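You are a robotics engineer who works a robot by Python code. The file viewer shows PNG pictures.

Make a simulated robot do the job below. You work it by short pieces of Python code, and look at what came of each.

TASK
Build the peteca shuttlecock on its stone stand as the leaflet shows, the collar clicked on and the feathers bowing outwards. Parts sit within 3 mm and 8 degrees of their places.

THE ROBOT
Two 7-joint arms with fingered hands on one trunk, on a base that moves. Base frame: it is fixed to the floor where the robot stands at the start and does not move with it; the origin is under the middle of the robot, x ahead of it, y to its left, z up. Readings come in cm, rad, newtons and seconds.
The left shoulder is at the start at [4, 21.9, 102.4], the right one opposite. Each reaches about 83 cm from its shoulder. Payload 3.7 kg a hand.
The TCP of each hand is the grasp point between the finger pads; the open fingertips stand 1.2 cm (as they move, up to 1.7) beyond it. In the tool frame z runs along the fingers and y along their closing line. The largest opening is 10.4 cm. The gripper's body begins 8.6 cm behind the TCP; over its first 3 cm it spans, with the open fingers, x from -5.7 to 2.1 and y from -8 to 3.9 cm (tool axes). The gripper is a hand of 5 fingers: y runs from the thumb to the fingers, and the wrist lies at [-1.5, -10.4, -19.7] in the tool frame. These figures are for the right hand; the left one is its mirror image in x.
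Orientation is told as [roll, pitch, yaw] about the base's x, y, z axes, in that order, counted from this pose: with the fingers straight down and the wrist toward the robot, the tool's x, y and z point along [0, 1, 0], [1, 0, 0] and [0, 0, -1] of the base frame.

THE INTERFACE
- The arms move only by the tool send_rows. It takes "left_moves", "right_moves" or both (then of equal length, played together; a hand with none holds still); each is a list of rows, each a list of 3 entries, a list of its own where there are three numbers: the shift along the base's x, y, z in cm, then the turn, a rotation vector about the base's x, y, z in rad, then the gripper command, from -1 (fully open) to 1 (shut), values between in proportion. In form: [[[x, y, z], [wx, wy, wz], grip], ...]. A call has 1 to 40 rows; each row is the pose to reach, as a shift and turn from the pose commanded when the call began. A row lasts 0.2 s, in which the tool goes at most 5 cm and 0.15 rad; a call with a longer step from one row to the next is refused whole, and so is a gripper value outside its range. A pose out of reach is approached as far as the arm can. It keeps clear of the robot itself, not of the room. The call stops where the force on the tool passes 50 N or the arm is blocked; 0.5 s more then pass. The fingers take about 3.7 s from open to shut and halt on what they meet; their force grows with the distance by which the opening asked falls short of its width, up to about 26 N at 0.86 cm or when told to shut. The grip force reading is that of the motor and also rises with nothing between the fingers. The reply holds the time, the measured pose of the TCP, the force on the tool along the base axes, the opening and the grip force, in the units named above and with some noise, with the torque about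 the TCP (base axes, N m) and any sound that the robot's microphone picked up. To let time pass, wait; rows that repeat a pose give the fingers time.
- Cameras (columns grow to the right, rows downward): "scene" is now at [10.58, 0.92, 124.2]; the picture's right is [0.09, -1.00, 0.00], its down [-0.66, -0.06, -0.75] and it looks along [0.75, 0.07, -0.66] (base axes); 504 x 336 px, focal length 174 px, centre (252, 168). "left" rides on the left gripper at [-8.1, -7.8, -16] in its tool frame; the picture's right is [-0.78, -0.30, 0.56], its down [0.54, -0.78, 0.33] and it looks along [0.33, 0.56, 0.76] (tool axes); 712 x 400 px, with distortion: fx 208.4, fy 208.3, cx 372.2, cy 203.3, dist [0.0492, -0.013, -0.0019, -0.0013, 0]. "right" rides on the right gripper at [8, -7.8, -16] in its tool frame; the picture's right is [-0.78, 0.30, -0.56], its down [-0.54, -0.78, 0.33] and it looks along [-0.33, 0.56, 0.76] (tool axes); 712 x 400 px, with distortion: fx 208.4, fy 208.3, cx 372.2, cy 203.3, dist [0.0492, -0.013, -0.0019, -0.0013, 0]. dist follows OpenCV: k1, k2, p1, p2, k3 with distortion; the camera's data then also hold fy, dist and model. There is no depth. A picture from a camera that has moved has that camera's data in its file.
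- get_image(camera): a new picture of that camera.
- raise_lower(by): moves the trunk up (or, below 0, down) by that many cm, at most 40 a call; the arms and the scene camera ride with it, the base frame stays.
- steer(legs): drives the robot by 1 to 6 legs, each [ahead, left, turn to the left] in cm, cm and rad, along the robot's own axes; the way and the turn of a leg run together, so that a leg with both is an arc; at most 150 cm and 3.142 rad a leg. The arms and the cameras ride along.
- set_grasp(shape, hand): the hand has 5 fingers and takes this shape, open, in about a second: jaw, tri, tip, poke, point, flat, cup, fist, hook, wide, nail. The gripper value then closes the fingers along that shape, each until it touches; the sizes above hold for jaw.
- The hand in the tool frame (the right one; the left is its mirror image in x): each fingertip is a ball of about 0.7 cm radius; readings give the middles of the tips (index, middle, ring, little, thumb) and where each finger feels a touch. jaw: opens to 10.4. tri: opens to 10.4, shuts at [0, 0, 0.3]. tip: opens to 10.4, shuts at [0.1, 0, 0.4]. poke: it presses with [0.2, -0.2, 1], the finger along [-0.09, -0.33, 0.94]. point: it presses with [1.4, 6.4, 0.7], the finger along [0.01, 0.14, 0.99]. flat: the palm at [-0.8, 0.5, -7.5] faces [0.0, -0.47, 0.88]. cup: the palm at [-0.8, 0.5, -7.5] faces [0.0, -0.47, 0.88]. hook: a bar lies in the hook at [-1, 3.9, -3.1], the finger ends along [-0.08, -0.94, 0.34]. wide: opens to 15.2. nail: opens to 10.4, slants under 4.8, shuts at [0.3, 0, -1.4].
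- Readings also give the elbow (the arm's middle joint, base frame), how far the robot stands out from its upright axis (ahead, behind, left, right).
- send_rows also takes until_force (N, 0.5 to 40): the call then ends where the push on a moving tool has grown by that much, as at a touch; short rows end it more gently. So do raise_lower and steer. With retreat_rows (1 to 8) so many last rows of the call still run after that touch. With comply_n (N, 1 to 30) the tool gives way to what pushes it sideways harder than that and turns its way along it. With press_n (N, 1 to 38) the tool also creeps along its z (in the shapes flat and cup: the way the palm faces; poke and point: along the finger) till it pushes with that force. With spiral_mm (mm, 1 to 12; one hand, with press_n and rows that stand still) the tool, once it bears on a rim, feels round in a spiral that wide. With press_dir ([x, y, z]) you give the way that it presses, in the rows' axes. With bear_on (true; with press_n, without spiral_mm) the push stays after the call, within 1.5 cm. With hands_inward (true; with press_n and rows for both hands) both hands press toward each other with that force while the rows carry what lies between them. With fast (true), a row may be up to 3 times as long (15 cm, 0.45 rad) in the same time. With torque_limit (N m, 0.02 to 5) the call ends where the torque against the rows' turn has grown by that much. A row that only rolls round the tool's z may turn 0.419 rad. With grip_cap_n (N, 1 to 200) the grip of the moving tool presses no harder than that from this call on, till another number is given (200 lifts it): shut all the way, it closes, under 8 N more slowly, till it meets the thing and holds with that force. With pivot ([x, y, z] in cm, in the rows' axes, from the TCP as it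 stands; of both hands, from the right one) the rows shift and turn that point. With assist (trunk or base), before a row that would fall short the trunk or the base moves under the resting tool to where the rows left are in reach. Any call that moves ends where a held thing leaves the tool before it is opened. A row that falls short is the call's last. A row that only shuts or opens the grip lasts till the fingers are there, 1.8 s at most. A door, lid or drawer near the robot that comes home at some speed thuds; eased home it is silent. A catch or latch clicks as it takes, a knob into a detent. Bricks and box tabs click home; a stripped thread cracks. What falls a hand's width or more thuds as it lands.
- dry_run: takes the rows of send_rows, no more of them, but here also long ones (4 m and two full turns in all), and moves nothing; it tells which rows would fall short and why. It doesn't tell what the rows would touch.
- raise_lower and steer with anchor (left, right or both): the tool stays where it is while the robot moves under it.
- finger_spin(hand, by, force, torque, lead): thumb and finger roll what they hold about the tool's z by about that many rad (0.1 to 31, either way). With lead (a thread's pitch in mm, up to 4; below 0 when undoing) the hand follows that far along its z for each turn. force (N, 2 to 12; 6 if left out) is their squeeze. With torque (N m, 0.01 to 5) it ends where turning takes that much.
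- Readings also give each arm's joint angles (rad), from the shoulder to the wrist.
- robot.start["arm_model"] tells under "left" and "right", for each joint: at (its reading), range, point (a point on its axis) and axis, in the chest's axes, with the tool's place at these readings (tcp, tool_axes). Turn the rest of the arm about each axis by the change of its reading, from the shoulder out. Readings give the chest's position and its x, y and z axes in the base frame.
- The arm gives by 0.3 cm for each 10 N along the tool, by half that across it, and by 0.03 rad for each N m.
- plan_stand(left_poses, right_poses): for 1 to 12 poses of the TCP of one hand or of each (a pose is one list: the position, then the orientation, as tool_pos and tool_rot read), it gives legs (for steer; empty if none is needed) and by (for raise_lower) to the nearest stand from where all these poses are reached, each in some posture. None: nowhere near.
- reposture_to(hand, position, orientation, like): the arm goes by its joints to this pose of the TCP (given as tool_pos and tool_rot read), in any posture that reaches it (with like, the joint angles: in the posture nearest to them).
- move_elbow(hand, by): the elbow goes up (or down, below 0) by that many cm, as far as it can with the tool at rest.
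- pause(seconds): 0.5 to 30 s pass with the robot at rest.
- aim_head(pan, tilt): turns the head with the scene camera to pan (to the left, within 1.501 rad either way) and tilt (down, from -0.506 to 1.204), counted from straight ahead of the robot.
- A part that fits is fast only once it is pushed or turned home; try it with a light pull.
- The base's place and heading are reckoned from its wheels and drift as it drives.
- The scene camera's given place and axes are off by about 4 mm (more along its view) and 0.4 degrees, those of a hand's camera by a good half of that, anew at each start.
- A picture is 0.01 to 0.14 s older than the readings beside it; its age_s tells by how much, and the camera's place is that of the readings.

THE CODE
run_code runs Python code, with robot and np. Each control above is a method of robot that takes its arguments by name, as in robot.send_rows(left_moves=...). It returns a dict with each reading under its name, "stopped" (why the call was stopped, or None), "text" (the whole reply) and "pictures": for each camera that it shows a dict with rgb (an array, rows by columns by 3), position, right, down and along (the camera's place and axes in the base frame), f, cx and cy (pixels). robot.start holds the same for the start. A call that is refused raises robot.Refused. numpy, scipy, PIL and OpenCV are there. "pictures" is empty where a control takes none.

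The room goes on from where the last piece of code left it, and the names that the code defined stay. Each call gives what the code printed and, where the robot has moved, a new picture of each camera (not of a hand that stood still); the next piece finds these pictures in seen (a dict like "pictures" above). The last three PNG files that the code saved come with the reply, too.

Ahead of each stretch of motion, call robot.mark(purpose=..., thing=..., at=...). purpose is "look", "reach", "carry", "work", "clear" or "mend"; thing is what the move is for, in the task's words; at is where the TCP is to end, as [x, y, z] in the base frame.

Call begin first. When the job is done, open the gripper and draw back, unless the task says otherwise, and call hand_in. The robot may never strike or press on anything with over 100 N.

Request:
begin()

```text
The code runs in /workdir/runs/start0.
clock: 0.0
left_tool_pos: [43.19, 29.71, 116.26]
left_tool_rot: [-0.003, 0.002, -0.002]
left_ft_force: [-0.5, 0.6, -0.4]
left_torque: [-0.02, 0.01, 0.03]
left_width: 10.36
left_grasp_force: 0.1
left_shape: jaw
left_fingertips: [[-0.61, 5.79, 0.28], [1.05, 5.93, 0.44], [2.76, 5.97, -0.08], [4.34, 5.68, -1.93], [-0.02, -5.91, 0.17]]
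left_joint angles: [2.046, 0.901, -0.998, 1.609, 1.471, -2.011, 0.656]
left_elbow: [22.21, 45.69, 112.92]
right_tool_pos: [35.26, -7.57, 119.0]
right_tool_rot: [0.001, 0.002, 0.0]
right_ft_force: [1.1, -0.2, -0.2]
right_torque: [0.03, -0.01, 0.02]
right_width: 10.35
right_grasp_force: 0.1
right_shape: jaw
right_fingertips: [[0.64, 5.82, 0.24], [-1.06, 5.91, 0.42], [-2.8, 5.93, 0.02], [-4.33, 5.69, -1.85], [0.06, -5.94, 0.19]]
right_joint angles: [2.323, 0.447, -1.161, 1.676, -1.414, 2.011, -1.855]
right_elbow: [24.88, -34.09, 123.34]
trunk travel left (down, up): [-26.1, 21.0]
robot x, y, heading: [0.21, -0.32, -0.004]
stands out: [50.8, 41.5, 53.5, 41.1]
chest position: [0.14, 0.04, 102.39]
chest axes: [[1.0, 0.0, -0.001], [0.0, 1.0, -0.001], [0.001, 0.001, 1.0]]
head pan, tilt: [0.094, 0.721]
at 0 s; pictures: scene, right, left
```

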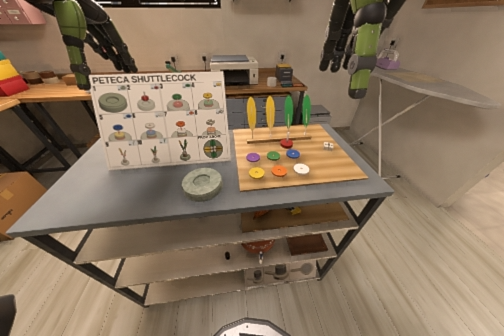

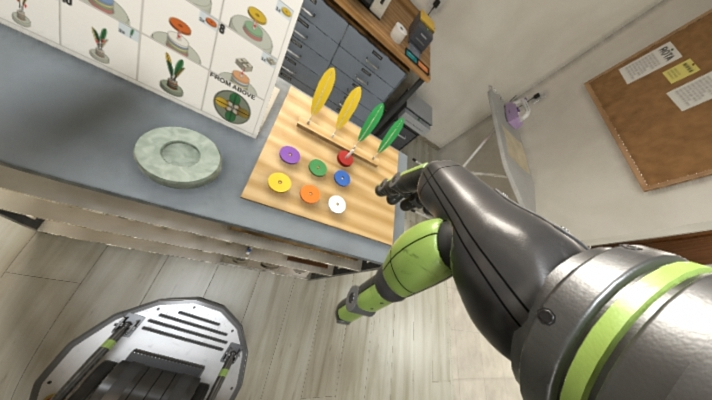

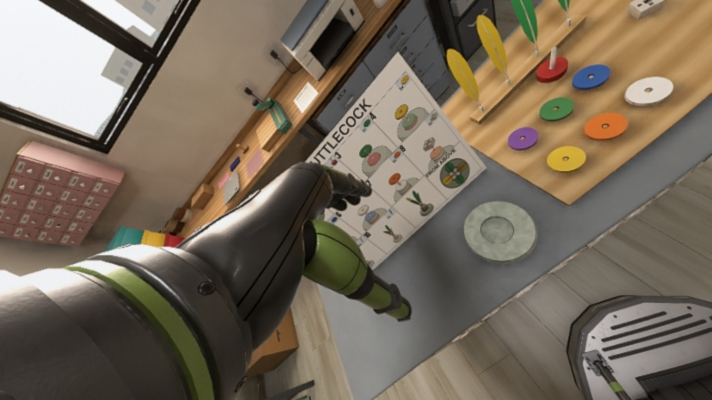

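```python
import cv2, numpy as np
from PIL import Image
print(robot.start.keys())
P=robot.start['pictures']
for k,v in P.items():
    print(k,{a:(b if a!='rgb' else b.shape) for a,b in v.items()})
print(robot.start['arm_model'])
def crop(img,x0,y0,x1,y1,s,name):
    c=img[y0:y1,x0:x1]
    c=cv2.resize(c,None,fx=s,fy=s,interpolation=cv2.INTER_CUBIC)
    Image.fromarray(np.clip(c,0,255).astype(np.uint8)).save(name)
crop(P['scene']['rgb'],80,60,240,180,7,'a.png')
crop(P['scene']['rgb'],220,85,380,205,7,'b.png')
```

```text
dict_keys(['stopped', 'text', 'clock', 'left_tool_pos', 'left_tool_rot', 'left_ft_force', 'left_torque', 'left_width', 'left_grasp_force', 'left_shape', 'left_fingertips', 'left_joint angles', 'left_elbow', 'right_tool_pos', 'right_tool_rot', 'right_ft_force', 'right_torque', 'right_width', 'right_grasp_force', 'right_shape', 'right_fingertips', 'right_joint angles', 'right_elbow', 'trunk travel left (down, up)', 'robot x, y, heading', 'stands out', 'chest position', 'chest axes', 'head pan, tilt', 'pictures', 'arm_model'])
scene {'position': array([ 10.58,   0.92, 124.2 ]), 'right': array([ 9.350e-02, -9.956e-01,  9.000e-04]), 'down': array([-0.6578, -0.0625, -0.7506]), 'along': array([ 0.7474,  0.0696, -0.6608]), 'f': 174.3, 'cx': 252.0, 'cy': 168.0, 'age_s': 0.025, 'rgb': (336, 504, 3)}
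right {'position': array([ 27.41,   0.46, 134.97]), 'right': array([ 0.298 , -0.7758,  0.5562]), 'down': array([-0.7774, -0.5353, -0.3302]), 'along': array([ 0.554 , -0.3339, -0.7626]), 'f': 208.4, 'cx': 372.2, 'cy': 203.3, 'fy': 208.3, 'dist': array([ 0.0492, -0.013 , -0.0019, -0.0013,  0.    ]), 'model': 'radial', 'age_s': 0.024, 'rgb': (400, 712, 3)}
left {'position': array([ 35.32,  21.59, 132.43]), 'right': array([-0.2958, -0.7772, -0.5554]), 'down': array([-0.7772,  0.5338, -0.3331]), 'along': array([ 0.5554,  0.3332, -0.762 ]), 'f': 208.4, 'cx': 372.2, 'cy': 203.3, 'fy': 208.3, 'dist': array([ 0.0492, -0.013 , -0.0019, -0.0013,  0.    ]), 'model': 'radial', 'age_s': 0.026, 'rgb': (400, 712, 3)}
{'left': {'at': [2.04553, 0.89972, -0.9985, 1.60902, 1.47149, -2.0101, 0.65624], 'range': [[-1.15192, 2.96706], [-0.40143, 2.56563], [-2.56563, 2.56563], [0.03491, 2.51327], [-2.86234, 2.86234], [-2.00713, 2.00713], [-3.00197, 3.00197]], 'point': [[3.9, 14.96, 0.08], [3.9, 21.82, 0.08], [9.16, 29.27, 2.8], [22.11, 45.6, 10.7], [26.2, 41.95, 18.56], [32.49, 30.94, 33.91], [35.8, 30.94, 29.52]], 'axis': [[0.0, -1.0, -0.001], [-0.4579, -0.0009, 0.889], [-0.5528, -0.7829, -0.2855], [0.762, -0.3362, -0.5534], [-0.3159, 0.553, -0.771], [-0.487, -0.7919, -0.3684], [-0.6026, -0.0007, 0.798]], 'slides': [False, False, False, False, False, False, False], 'tcp': [42.95, 29.45, 14.19], 'tool_axes': [[0.0001, 1.0, 0.0009], [1.0, -0.0001, 0.001], [0.001, 0.0009, -1.0]]}, 'right': {'at': [2.32286, 0.44628, -1.16134, 1.67604, -1.41319, 2.00992, -1.85616], 'range': [[-1.15192, 2.96706], [-0.40143, 2.56563], [-2.56563, 2.56563], [0.03491, 2.51327], [-2.86234, 2.86234], [-2.00713, 2.00713], [-3.00197, 3.00197]], 'point': [[3.9, -15.16, 0.05], [3.9, -22.01, 0.04], [10.16, -26.13, 5.91], [24.81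, -34.07, 20.72], [25.63, -26.62, 26.69], [24.58, -9.34, 36.53], [27.89, -9.34, 32.14]], 'axis': [[0.0, -1.0, -0.001], [0.6838, 0.0007, -0.7296], [0.6582, -0.4322, 0.6165], [-0.7527, -0.3596, 0.5515], [-0.0526, 0.8678, 0.4941], [-0.7663, 0.2822, -0.5772], [0.602, 0.0012, -0.7985]], 'slides': [False, False, False, False, False, False, False], 'tcp': [35.03, -7.81, 16.81], 'tool_axes': [[-0.0001, 1.0, 0.0014], [1.0, 0.0001, 0.0002], [0.0002, 0.0014, -1.0]]}}
at 0 s; pictures: a.png, b.png
```

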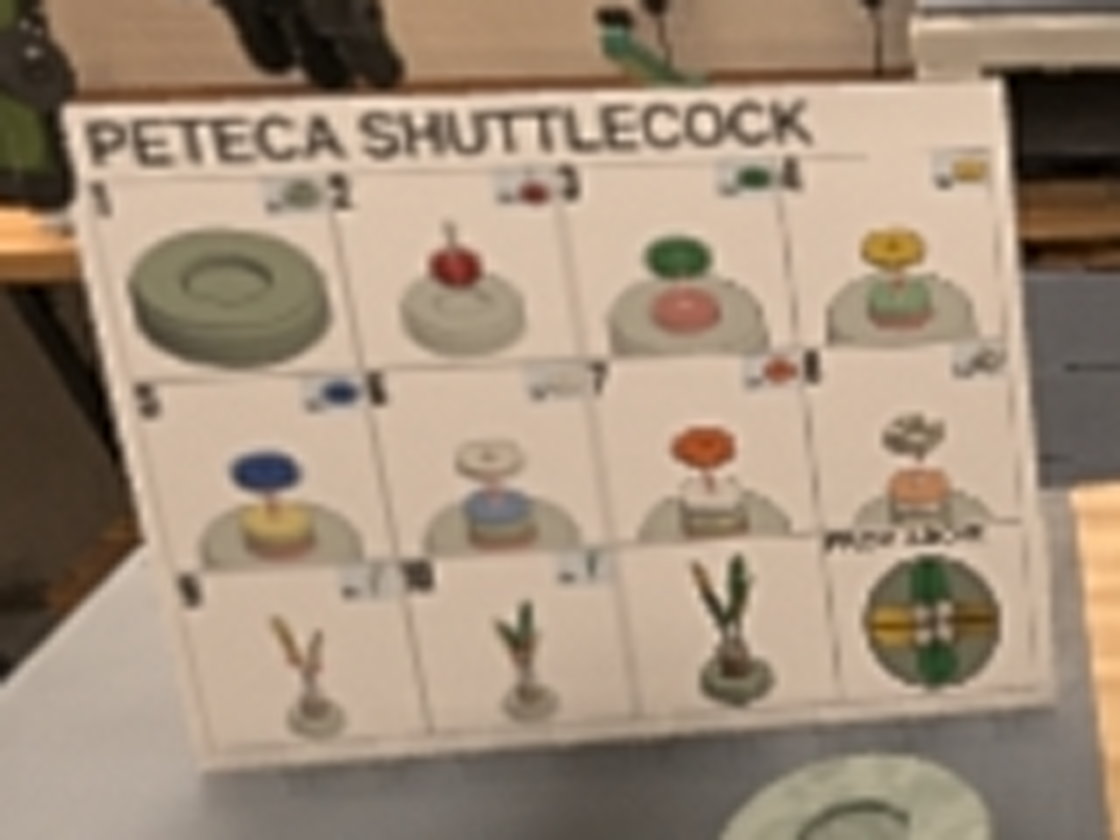

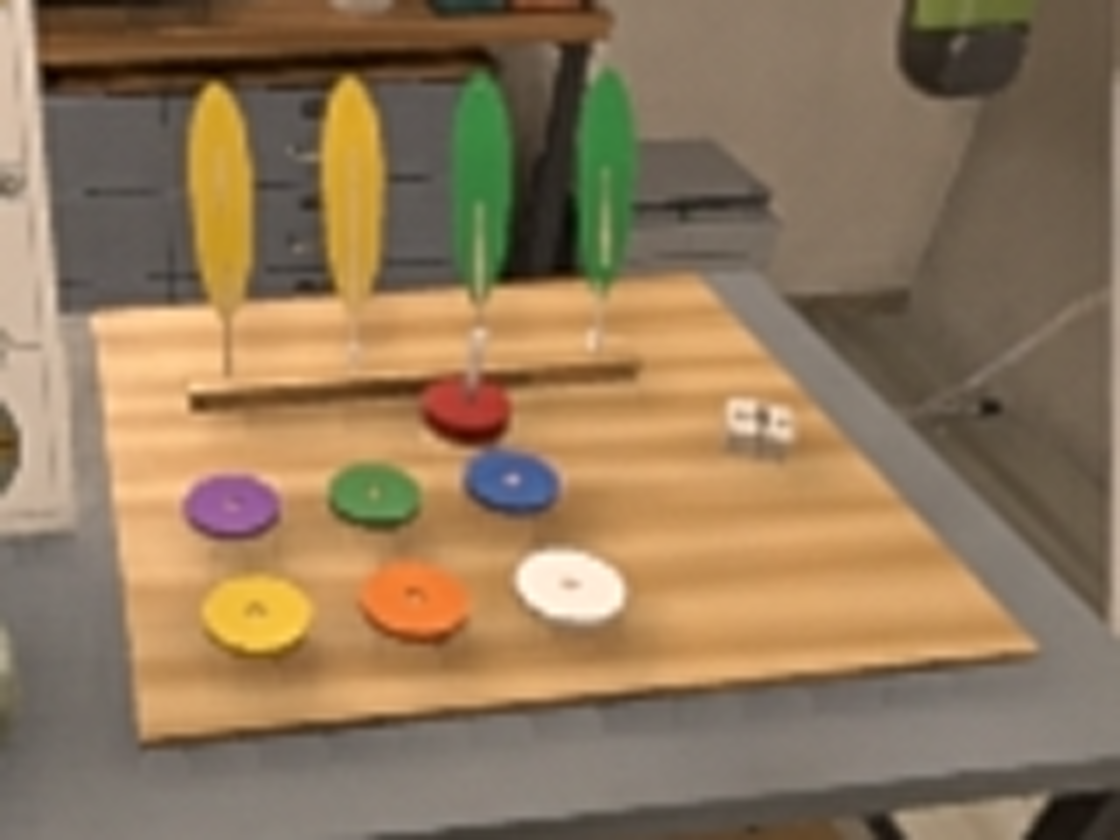

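```python
def grab(cam,n=4):
    ims=[];p=None
    for i in range(n):
        r=robot.get_image(camera=cam); p=r['pictures'][cam]; ims.append(p['rgb'].astype(np.float32))
    p=dict(p); p['rgb']=np.mean(ims,0); return p
S0=grab('scene');R0=grab('right');L0=grab('left')
crop(R0['rgb'],230,50,430,250,6,'a.png')
crop(L0['rgb'],430,0,712,210,5,'b.png')
crop(R0['rgb'],0,0,310,200,5,'c.png')
print(S0['position'],R0['position'],L0['position'])
```

```text
[ 10.58   0.92 124.2 ] [ 27.41   0.46 134.97] [ 35.32  21.59 132.43]
at 0 s; pictures: a.png, b.png, c.png
```

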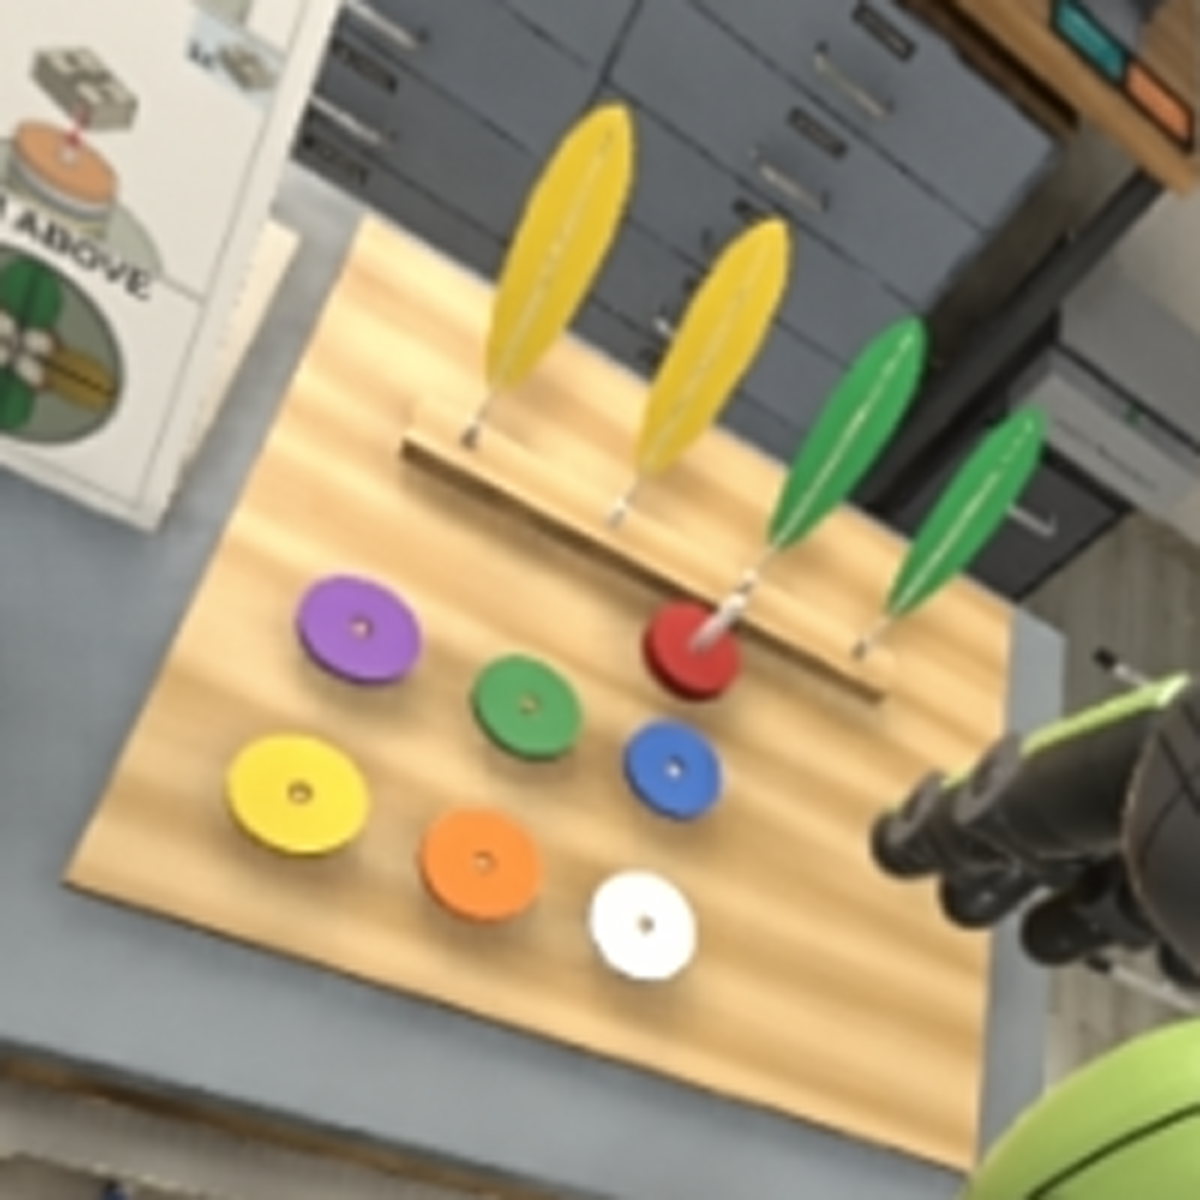

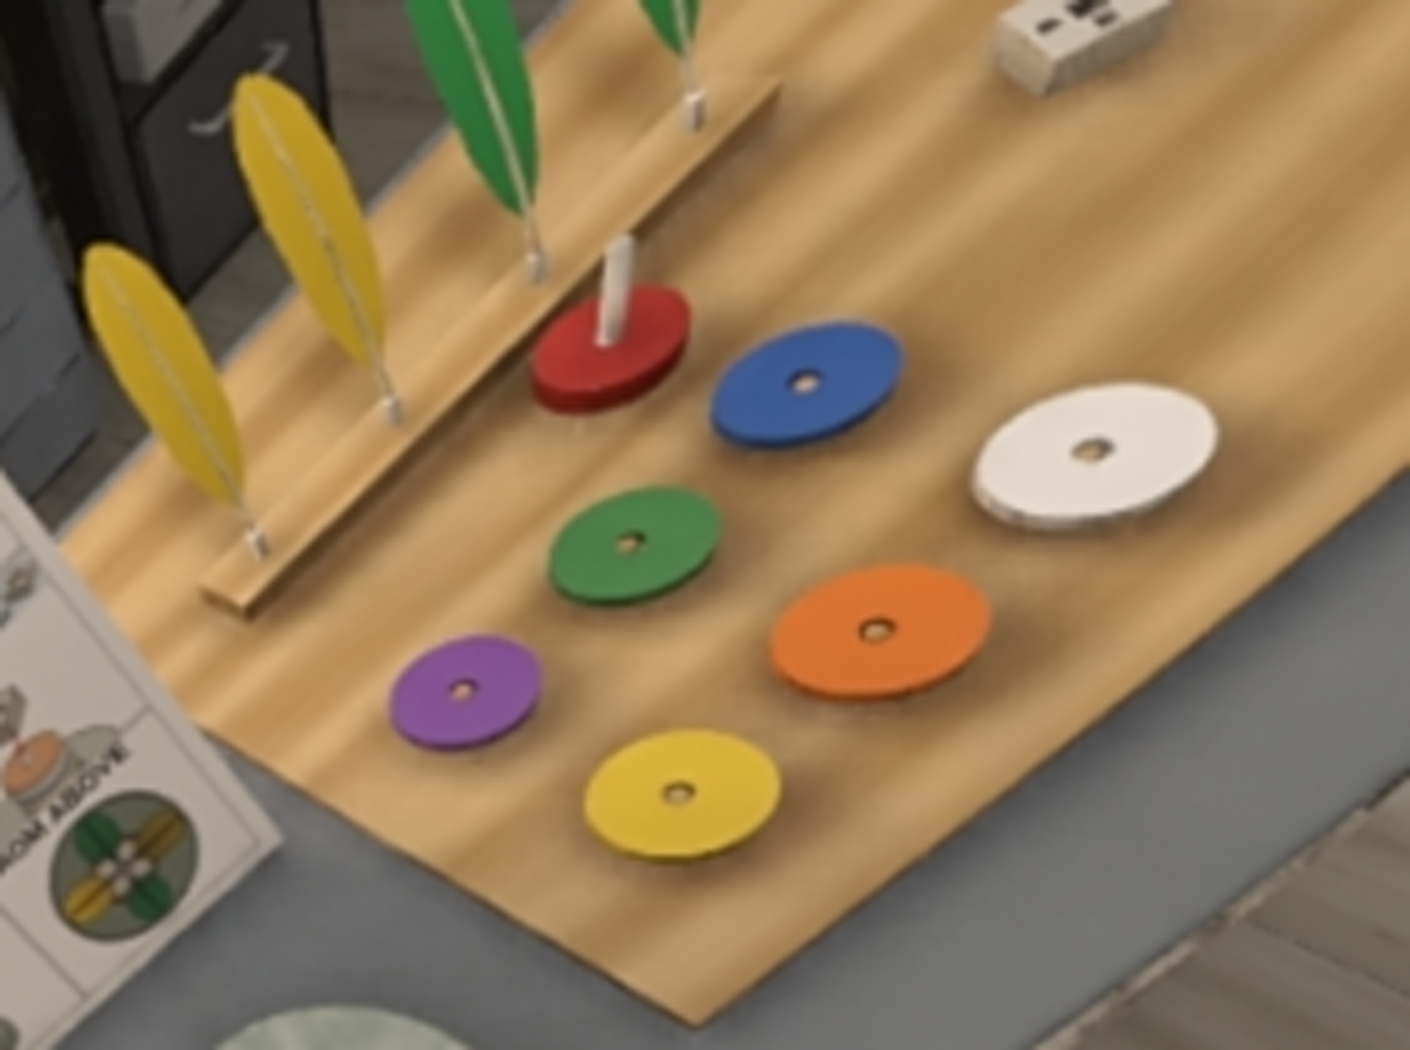

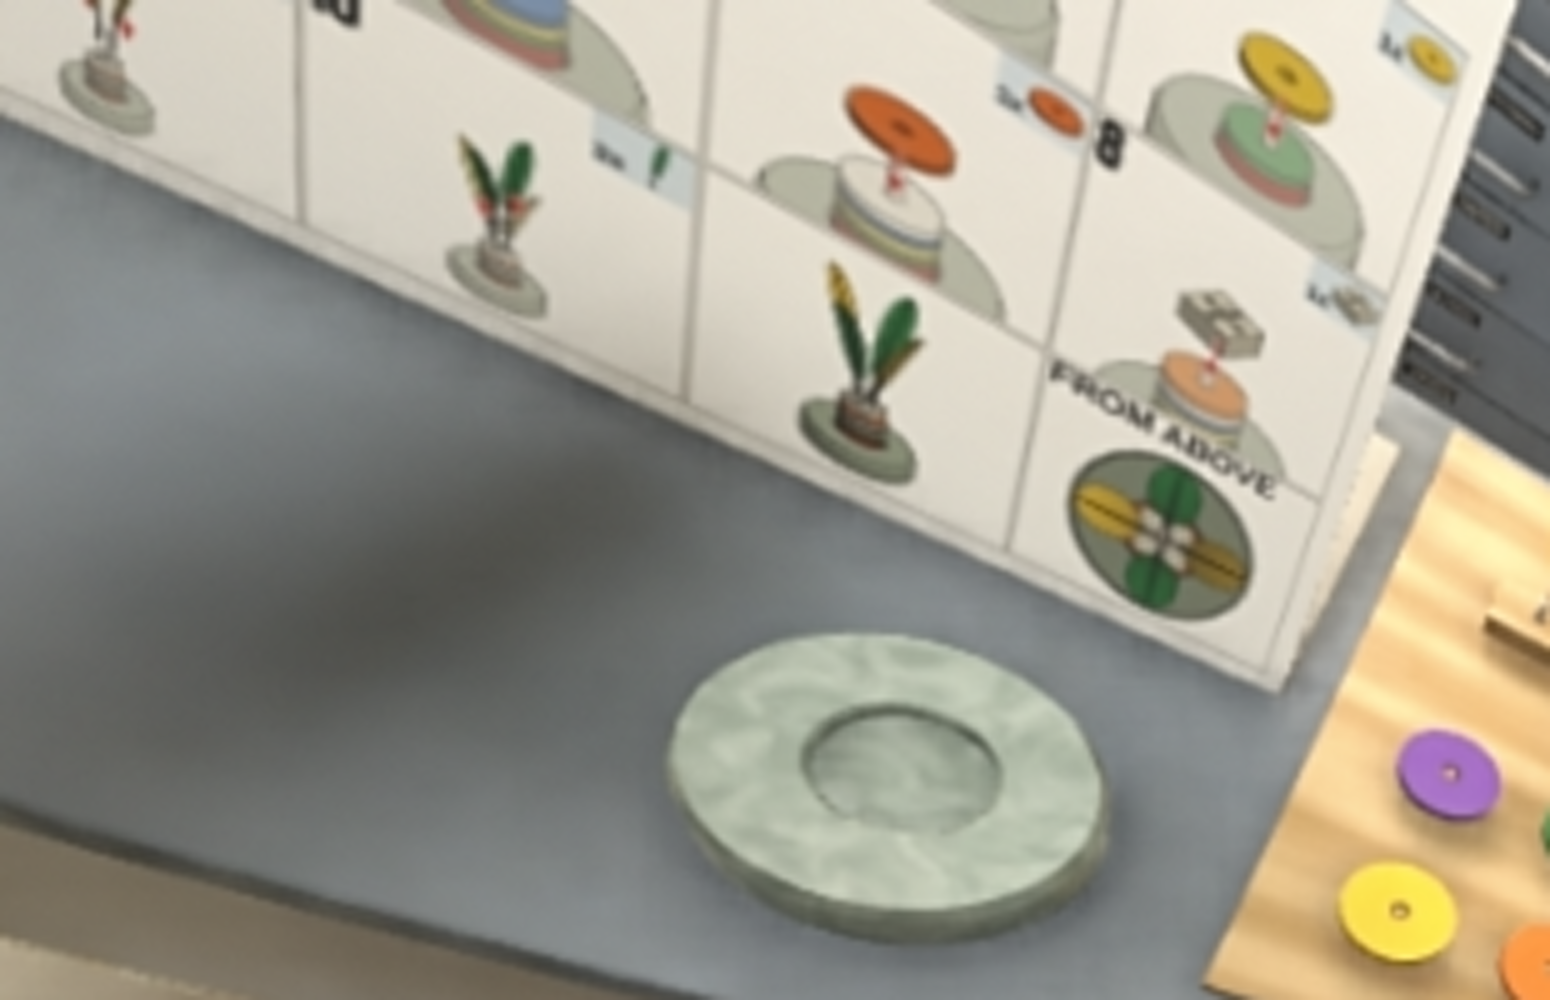

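```python
from scipy.spatial.transform import Rotation as Rot
from scipy.optimize import least_squares
def Kd(p):
    K=np.array([[p['f'],0,p['cx']],[0,p.get('fy',p['f']),p['cy']],[0,0,1.]])
    d=np.array(p.get('dist',np.zeros(5)),float); return K,d
def camR(p):
    M=np.array([p['right'],p['down'],p['along']],float)
    U,_,Vt=np.linalg.svd(M); return U@Vt
def ray(p,u,v):
    K,d=Kd(p)
    xy=cv2.undistortPointsIter(np.array([[[u,v]]],float),K,d,None,None,(cv2.TERM_CRITERIA_COUNT|cv2.TERM_CRITERIA_EPS,100,1e-9))[0,0]
    r=camR(p).T@np.array([xy[0],xy[1],1.]); return np.array(p['position'],float),r/np.linalg.norm(r)
def proj(p,X):
    X=np.atleast_2d(np.array(X,float)); K,d=Kd(p)
    c=(X-np.array(p['position']))@camR(p).T
    x=c[:,0]/c[:,2];y=c[:,1]/c[:,2];r2=x*x+y*y
    k=1+d[0]*r2+d[1]*r2*r2+d[4]*r2**3
    xd=x*k+2*d[2]*x*y+d[3]*(r2+2*x*x); yd=y*k+d[2]*(r2+2*y*y)+2*d[3]*x*y
    return np.stack([K[0,0]*xd+K[0,2],K[1,1]*yd+K[1,2]],1)
def tri(obs):
    A=np.zeros((3,3));b=np.zeros(3);rs=[]
    for p,u,v in obs:
        o,r=ray(p,u,v);M=np.eye(3)-np.outer(r,r);A+=M;b+=M@o;rs.append((o,M))
    X=np.linalg.solve(A,b)
    return X,[round(float(np.linalg.norm(M@(X-o))),2) for o,M in rs]
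def onz(p,u,v,z):
    o,r=ray(p,u,v); return o+r*(z-o[2])/r[2]
def C(x0,y0,s): return lambda a,b:(x0+(a+.5)/s-.5,y0+(b+.5)/s-.5)
cs=C(220,85,7);cr=C(230,50,6);cl=C(430,0,5)
pts={'purple':((233,503),(361,627),(463,690)),'green':((375,491),(528,705),(630,542)),'blue':((512,480),(675,768),(805,382)),
'yellow':((256,610),(300,793),(679,793)),'orange':((415,597),(484,862),(876,630)),'white':((570,584),(646,924),(1092,450)),
'postbase':((470,402),(697,646),(608,340)),'posttop':((479,332),(740,601),(621,240)),
'y1foot':((228,374),(469,443),(262,555)),'y2foot':((353,366),(614,523),(394,421)),'g2foot':((593,350),(858,656),(694,127)),
'y1tip':((214,80),(620,103),(95,245)),'y2tip':((350,75),(781,220),(246,74)),
'boardFL':((140,742),(65,880),(696,1025)),'railFL':((190,395),(402,441),(246,603)),'railFR':((638,362),(887,690),(780,85))}
for k,(a,b,c) in pts.items():
    X,e=tri([(S0,*cs(*a)),(R0,*cr(*b)),(L0,*cl(*c))]); X2,e2=tri([(R0,*cr(*b)),(L0,*cl(*c))]); print(k,X.round(2),e,X2.round(2),e2)
for k,(a,b) in {'g1tip':((482,70),(918,318)),'g2tip':((608,66),(1040,407))}.items():
    print(k,tri([(S0,*cs(*a)),(R0,*cr(*b))]))
print('collar',tri([(S0,*cs(762,417)),(L0,*cl(1085,6))]))
```

```text
purple [61.04  5.25 85.74] [0.39, 0.34, 0.47] [60.34  5.41 87.22] [0.17, 0.17]
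green [62.64 -2.11 85.82] [0.37, 0.29, 0.47] [61.97 -1.81 87.15] [0.19, 0.19]
blue [64.49 -9.4  85.74] [0.42, 0.31, 0.47] [63.73 -8.89 87.18] [0.14, 0.14]
yellow [52.67  3.35 85.91] [0.34, 0.22, 0.41] [52.34  3.45 86.99] [0.16, 0.16]
orange [54.47 -4.04 85.76] [0.33, 0.25, 0.39] [54.07 -3.74 86.93] [0.12, 0.12]
white [ 56.2  -11.52  85.7 ] [0.36, 0.24, 0.39] [ 55.76 -11.08  86.89] [0.09, 0.09]
postbase [71.51 -7.47 85.98] [0.4, 0.35, 0.42] [70.53 -6.96 87.44] [0.11, 0.11]
posttop [71.39 -7.43 90.63] [0.44, 0.27, 0.5] [70.49 -7.01 91.89] [0.17, 0.17]
y1foot [73.    6.57 86.11] [0.41, 0.29, 0.41] [72.08  6.64 87.44] [0.08, 0.08]
y2foot [74.87 -0.8  85.98] [0.43, 0.27, 0.47] [73.91 -0.55 87.33] [0.15, 0.15]
g2foot [ 78.11 -15.42  86.05] [0.48, 0.26, 0.49] [ 77.06 -14.83  87.42] [0.12, 0.12]
y1tip [ 78.28   7.9  101.42] [0.51, 0.36, 0.48] [ 77.01   7.98 102.58] [0.1, 0.1]
y2tip [ 80.23   0.56 101.25] [0.5, 0.34, 0.45] [ 79.01   0.83 102.34] [0.08, 0.08]
boardFL [45.58  7.81 84.26] [0.37, 0.26, 0.47] [45.38  7.83 85.53] [0.19, 0.19]
railFL [70.88  8.61 86.02] [0.52, 0.41, 0.7] [69.67  8.67 87.86] [0.34, 0.34]
railFR [ 77.22 -17.92  85.99] [0.56, 0.47, 0.5] [ 75.8  -16.97  87.84] [0.02, 0.02]
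g1tip (array([84.75760523, -6.86182888, 99.72747658]), [0.19, 0.19])
g2tip (array([ 86.68439951, -14.47136224,  99.55189606]), [0.09, 0.09])
collar (array([ 71.27740548, -24.0074265 ,  85.98394225]), [0.34, 0.34])
at 0 s; pictures: none, as the robot has not moved
```

```python
S0=grab('scene',12);R0=grab('right',12);L0=grab('left',12)
crop(L0['rgb'],300,40,500,280,5,'a.png')
crop(R0['rgb'],140,40,280,140,11,'b.png')
crop(S0['rgb'],160,105,240,205,12,'c.png')
```

```text
at 0 s; pictures: a.png, b.png, c.png
```

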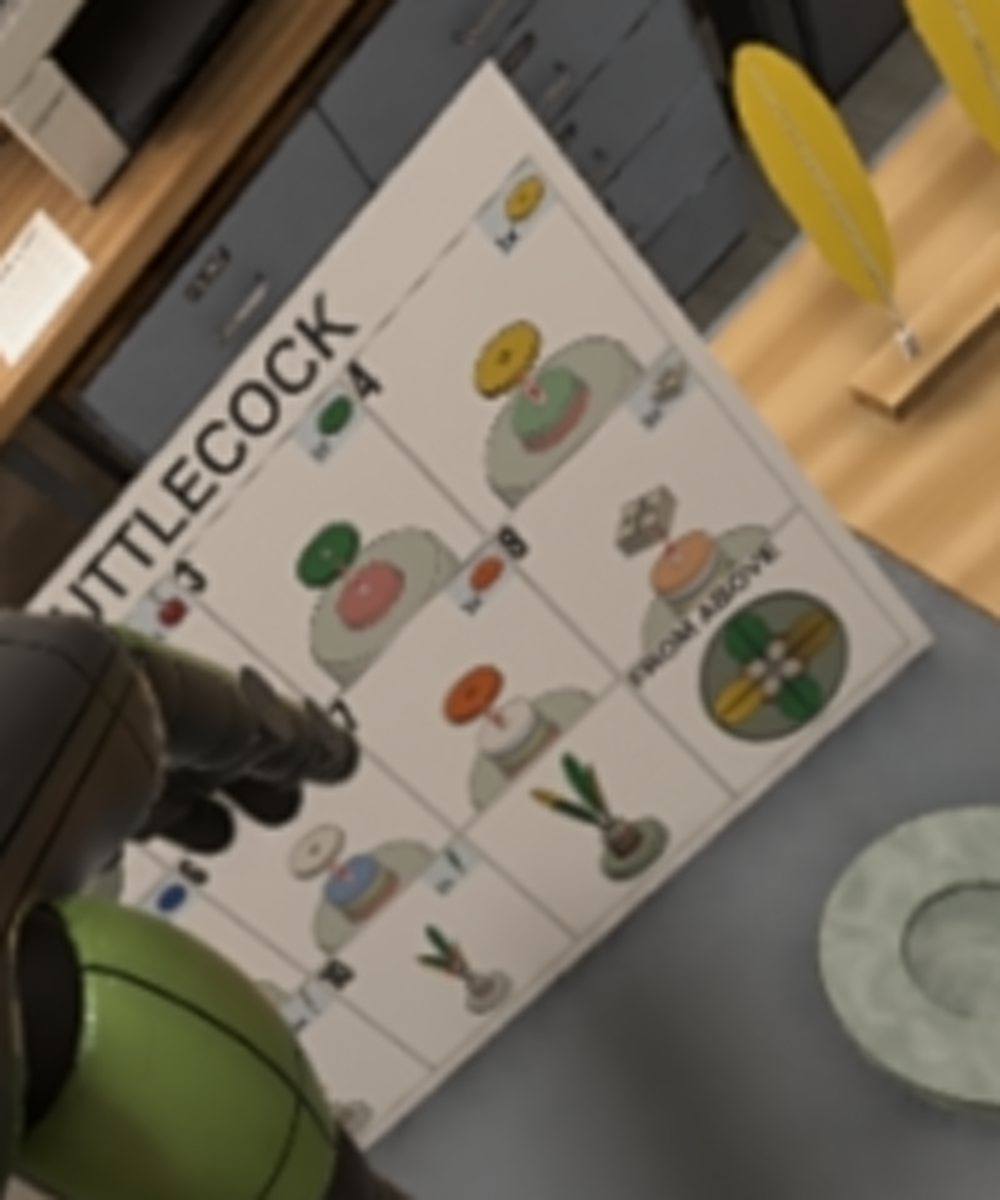

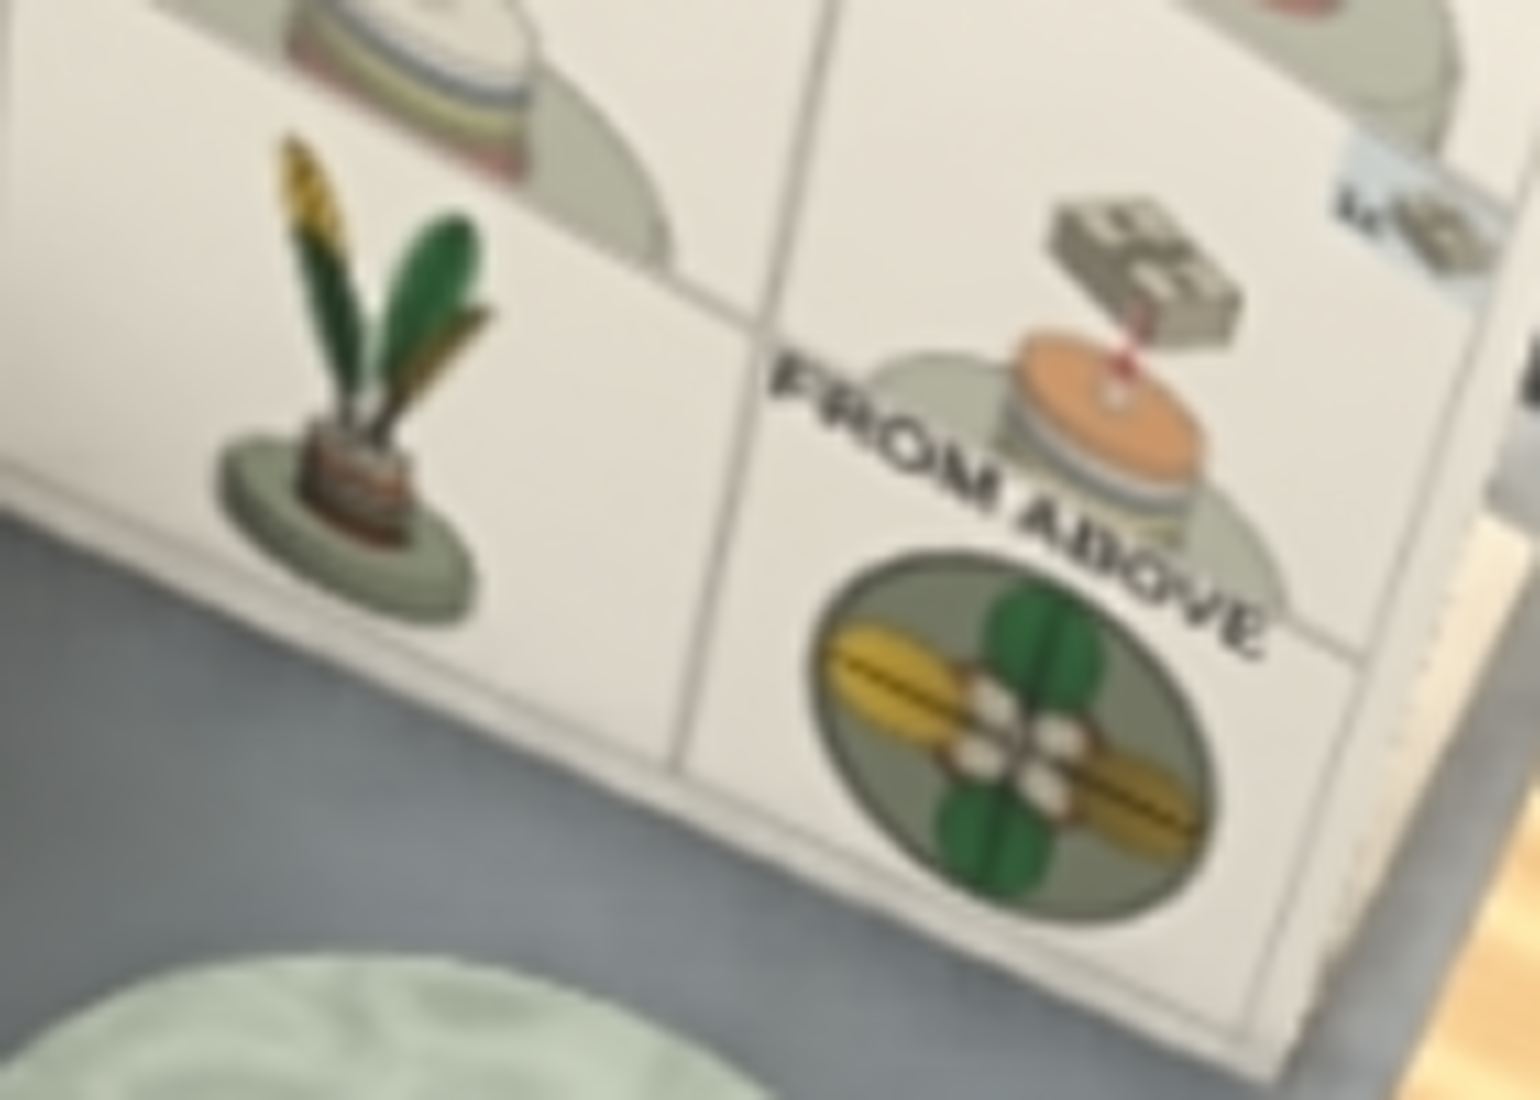

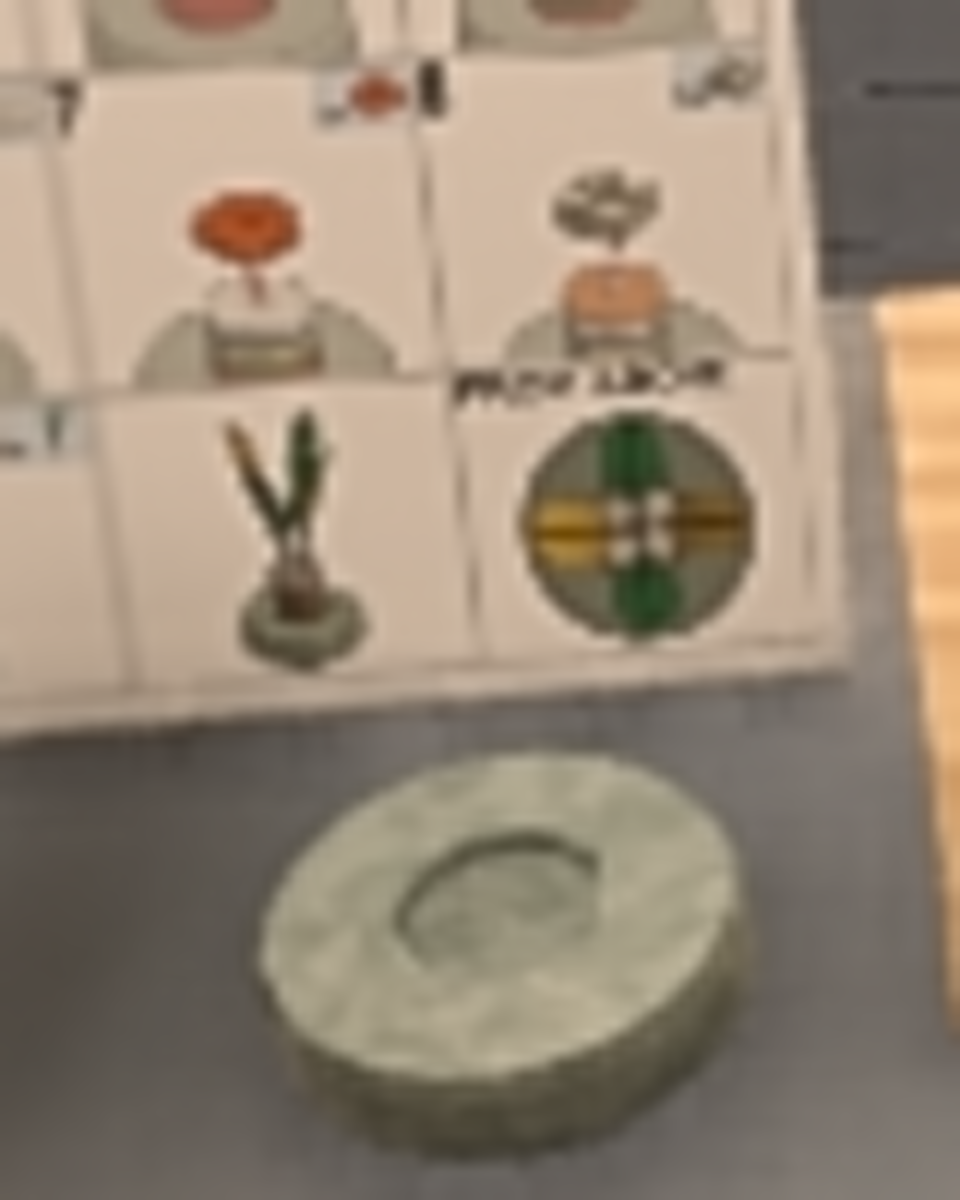

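```python
Image.fromarray(cv2.resize(S0['rgb'].astype(np.uint8),None,fx=3,fy=3,interpolation=cv2.INTER_CUBIC)).save('a.png')
Image.fromarray(cv2.resize(R0['rgb'].astype(np.uint8),None,fx=2,fy=2,interpolation=cv2.INTER_CUBIC)).save('b.png')
Image.fromarray(cv2.resize(L0['rgb'].astype(np.uint8),None,fx=2,fy=2,interpolation=cv2.INTER_CUBIC)).save('c.png')
```

```text
at 0 s; pictures: a.png, b.png, c.png
```

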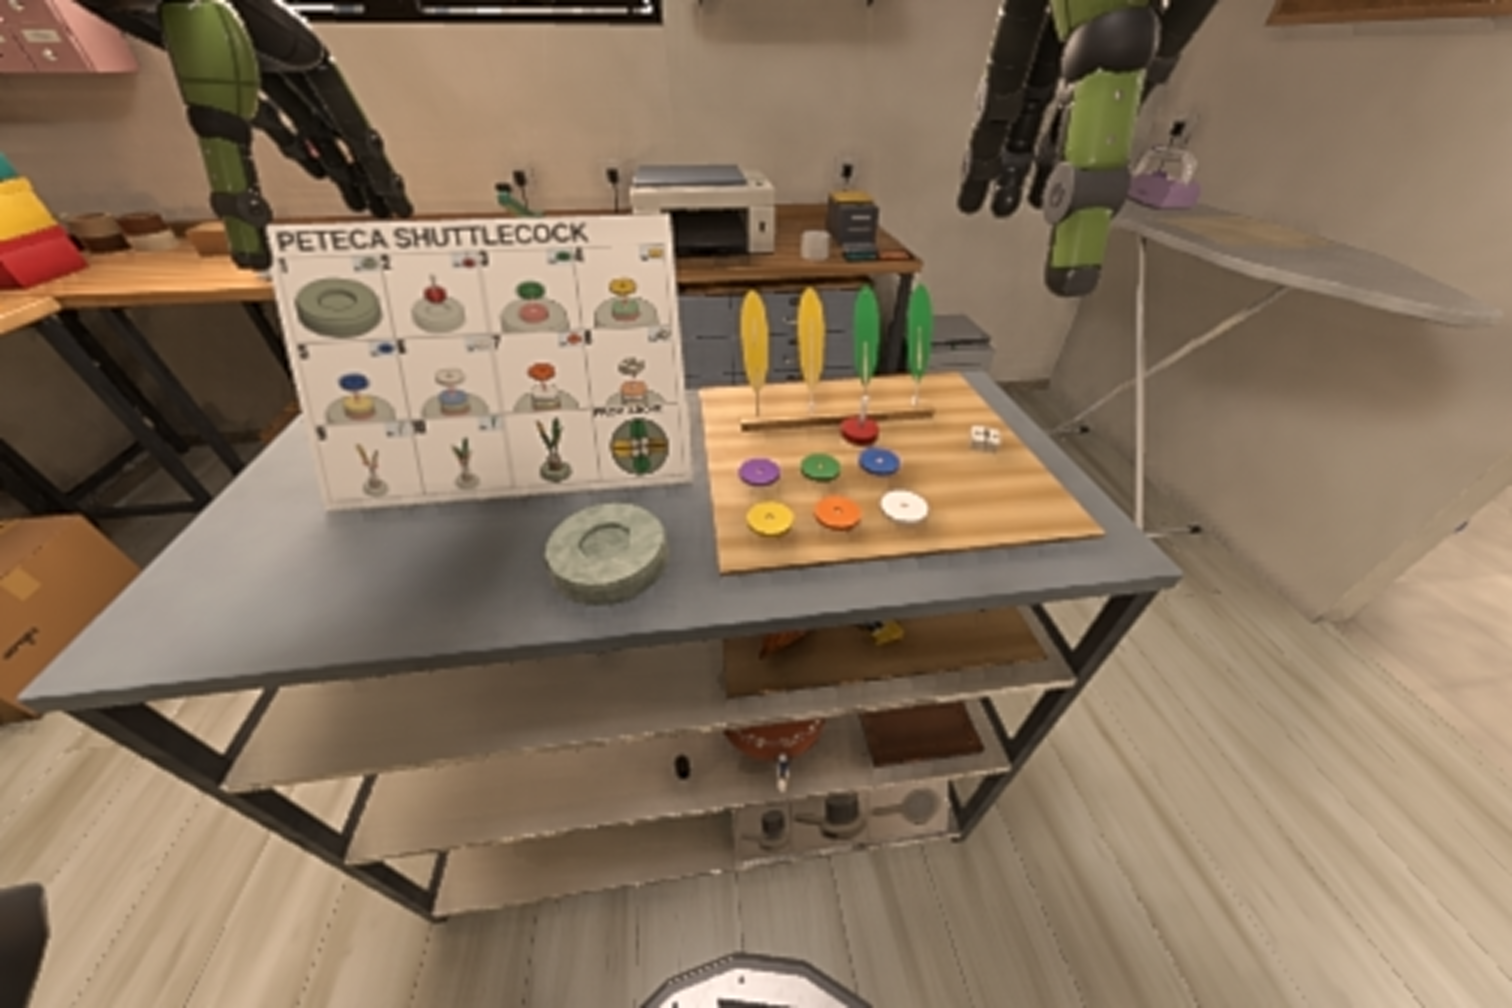

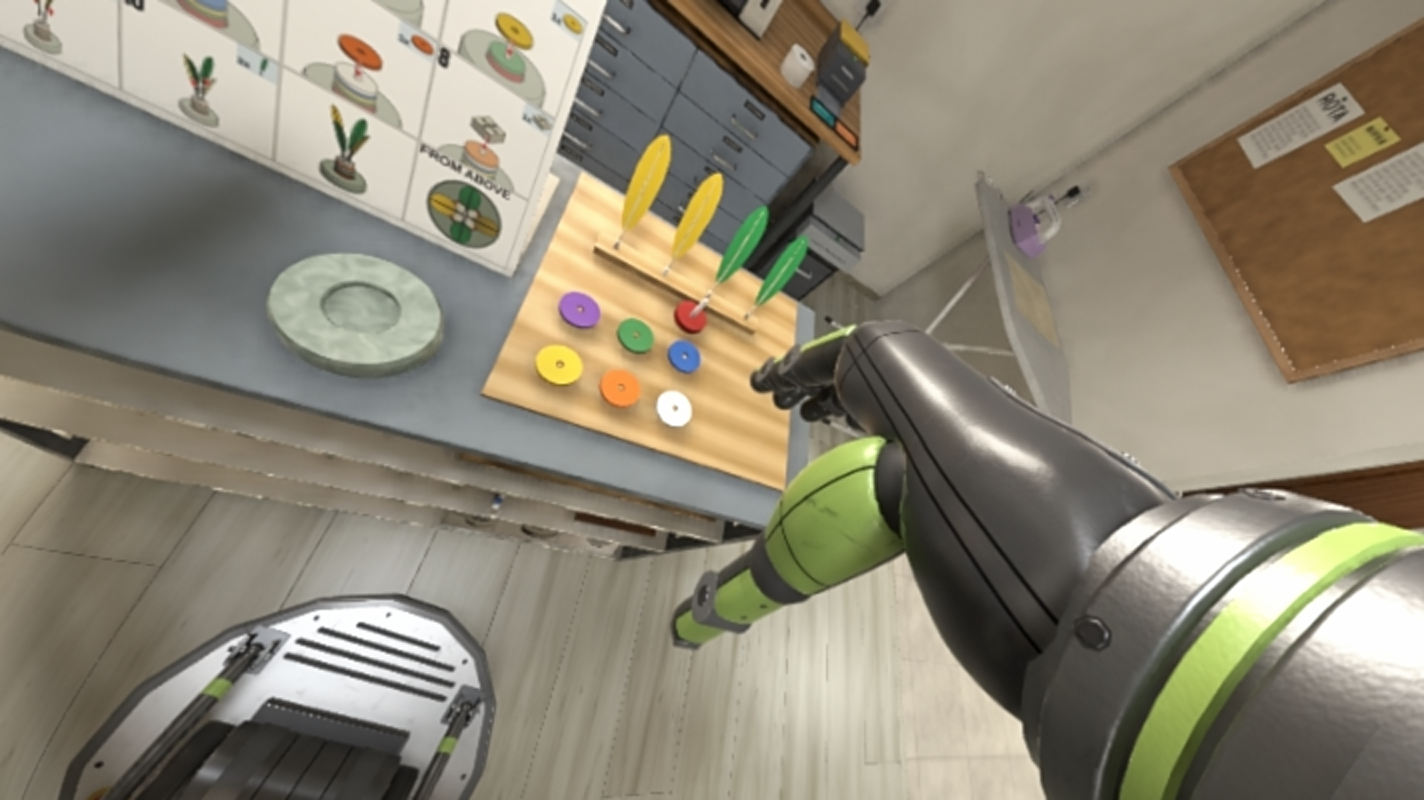

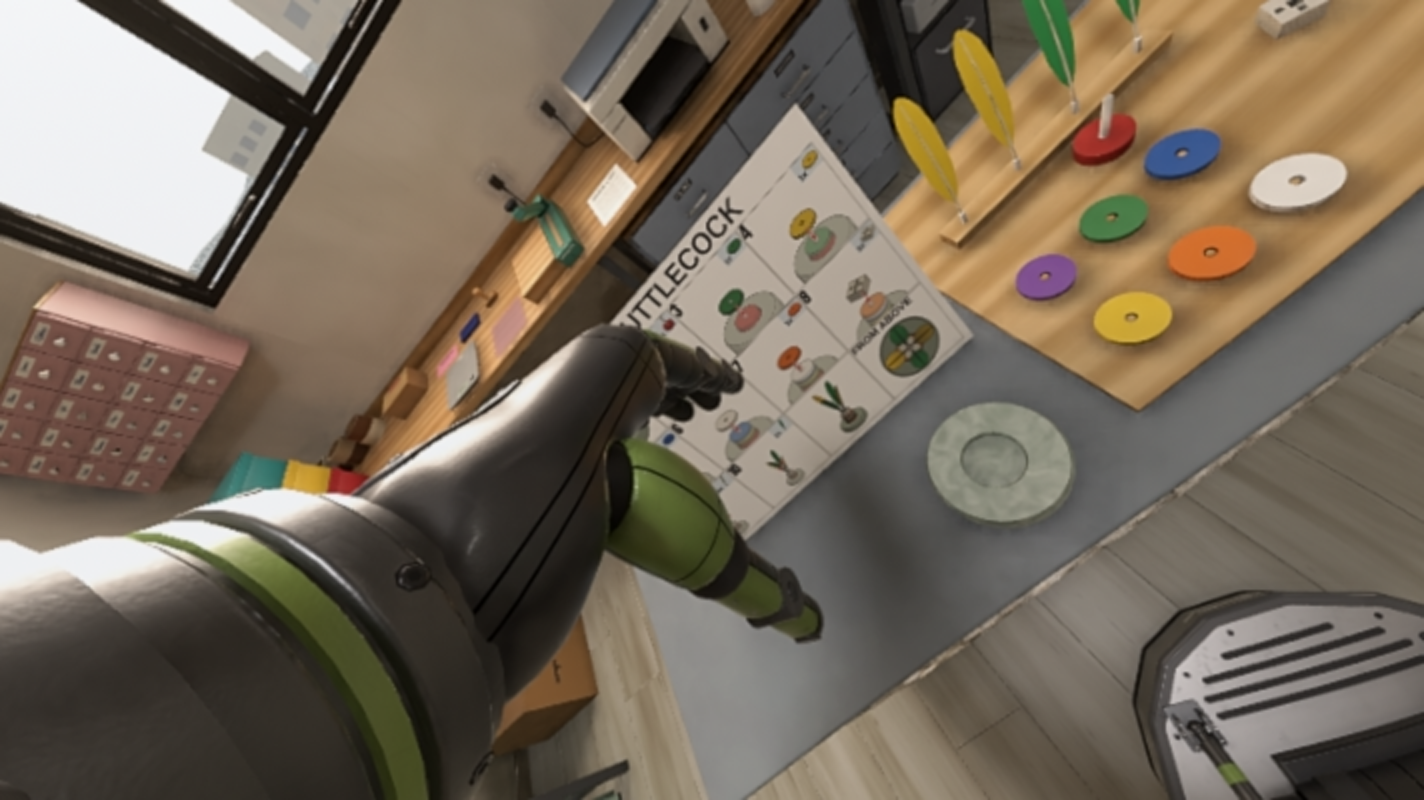

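```python
s3=C(0,0,3);h2=C(0,0,2)
obs={k:[('S',cs(*a)),('R',cr(*b)),('L',cl(*c))] for k,(a,b,c) in pts.items() if not k.startswith('rail')}
obs['leafBR']=[('S',s3(692,482)),('R',h2(511,275)),('L',h2(972,336))]
obs['leafTR']=[('S',s3(669,213)),('L',h2(796,104))]
obs['above']=[('S',s3(639,446)),('R',h2(464,213)),('L',h2(909,346))]
obs['stand']=[('S',s3(605,541)),('R',h2(360,307)),('L',h2(994,459))]
obs['l_or']=[('S',s3(541,371)),('R',h2(360,52)),('L',h2(789,357))]
obs['l_ye']=[('S',s3(622,286)),('R',h2(514,31)),('L',h2(803,223))]
obs['g1tip']=[('S',cs(482,70)),('R',cr(918,318))]
obs['g2tip']=[('S',cs(608,66)),('R',cr(1040,407))]
obs['collar']=[('S',cs(762,417)),('L',cl(1085,6))]
obs['boardBL']=[('S',s3(699,390)),('R',h2(582,171))]
obs['roll']=[('S',s3(814,234)),('R',h2(802,54))]
obs['benchcorner']=[('S',s3(921,262)),('R',h2(861,158))]
obs['screw']=[('S',s3(742,979)),('R',h2(388,615)),('L',h2(1229,633))]
cams={'S':S0,'R':R0,'L':L0}
def adj(p,d):
    # d: 3 translation (cam axes), 3 rotation (cam axes)
    q=dict(p);M=camR(p);q['position']=np.array(p['position'])+M.T@d[:3]
    M2=(M.T@Rot.from_rotvec(d[3:]).as_matrix()).T
    q['right'],q['down'],q['along']=M2;return q
names=list(obs);X0=np.array([tri([(cams[c],*uv) for c,uv in obs[k]])[0] for k in names])
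sig={'S':[.25,.25,.5,.005,.005,.005],'R':[.15,.15,.25,.003,.003,.003],'L':[.15,.15,.25,.003,.003,.003]}
def res(x):
    cc={c:adj(cams[c],x[6*i:6*i+6]) for i,c in enumerate('SRL')};X=x[18:].reshape(-1,3);r=[]
    for k,Xk in zip(names,X):
        for c,uv in obs[k]: r+=list((proj(cc[c],Xk)[0]-0.5-uv)/0.4)
    for i,c in enumerate('SRL'): r+=list(x[6*i:6*i+6]/sig[c])
    return np.array(r)
sol=least_squares(res,np.r_[np.zeros(18),X0.ravel()],loss='soft_l1')
np.set_printoptions(suppress=True,precision=3,linewidth=160)
print(sol.x[:18].reshape(3,6),np.sqrt(np.mean(sol.fun**2)))
W0=dict(zip(names,sol.x[18:].reshape(-1,3)))
for k in W0: print(k,W0[k])
cc={c:adj(cams[c],sol.x[6*i:6*i+6]) for i,c in enumerate('SRL')}
zt=W0['boardFL'][2]-.3
for k,uv in {'tFL':(22,695),'tFR':(1181,574),'leafBL':(327,511),'tBR':(980,370)}.items(): print(k,onz(cc['S'],*s3(*uv),zt))
print('legs',onz(cc['S'],*s3(438,920),0),onz(cc['S'],*s3(957,840),0))
print('base front',onz(cc['S'],*s3(742,953),W0['screw'][2]))
```

```text
[[ 0.092 -0.449 -0.017  0.003  0.     0.   ]
 [-0.017  0.102  0.389 -0.001  0.002  0.002]
 [-0.089  0.055 -0.036 -0.003 -0.    -0.001]] 0.4503722405572086
purple [61.001  5.054 85.862]
green [62.631 -2.31  85.903]
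blue [64.433 -9.586 85.882]
yellow [52.672  3.148 85.997]
orange [54.436 -4.204 85.889]
white [ 56.136 -11.657  85.873]
postbase [71.506 -7.669 86.008]
posttop [71.418 -7.669 90.675]
y1foot [73.063  6.332 86.044]
y2foot [74.954 -1.057 85.92 ]
g2foot [ 78.161 -15.695  86.035]
y1tip [ 78.395   7.67  101.403]
y2tip [ 80.373   0.314 101.213]
boardFL [45.579  7.598 84.466]
leafBR [60.382 13.386 84.086]
leafTR [ 74.771  16.612 110.417]
above [60.977 19.517 88.659]
stand [46.439 19.387 87.075]
l_or [63.356 30.329 96.52 ]
l_ye [ 69.899  21.461 104.081]
g1tip [ 82.456  -6.953 100.959]
g2tip [ 84.23  -14.303 100.819]
collar [ 71.18  -23.952  86.173]
boardBL [83.745 16.578 83.575]
roll [184.864  -0.41   81.615]
benchcorner [186.664 -34.559  73.992]
screw [22.121  3.812 23.743]
tFL [27.315 63.449 84.166]
tFR [ 50.221 -38.919  84.166]
leafBL [51.075 54.507 84.166]
tBR [ 94.225 -28.648  84.166]
legs [27.908 63.092  0.   ] [ 50.684 -37.473   0.   ]
base front [25.146  4.339 23.743]
at 0 s; pictures: none, as the robot has not moved
```

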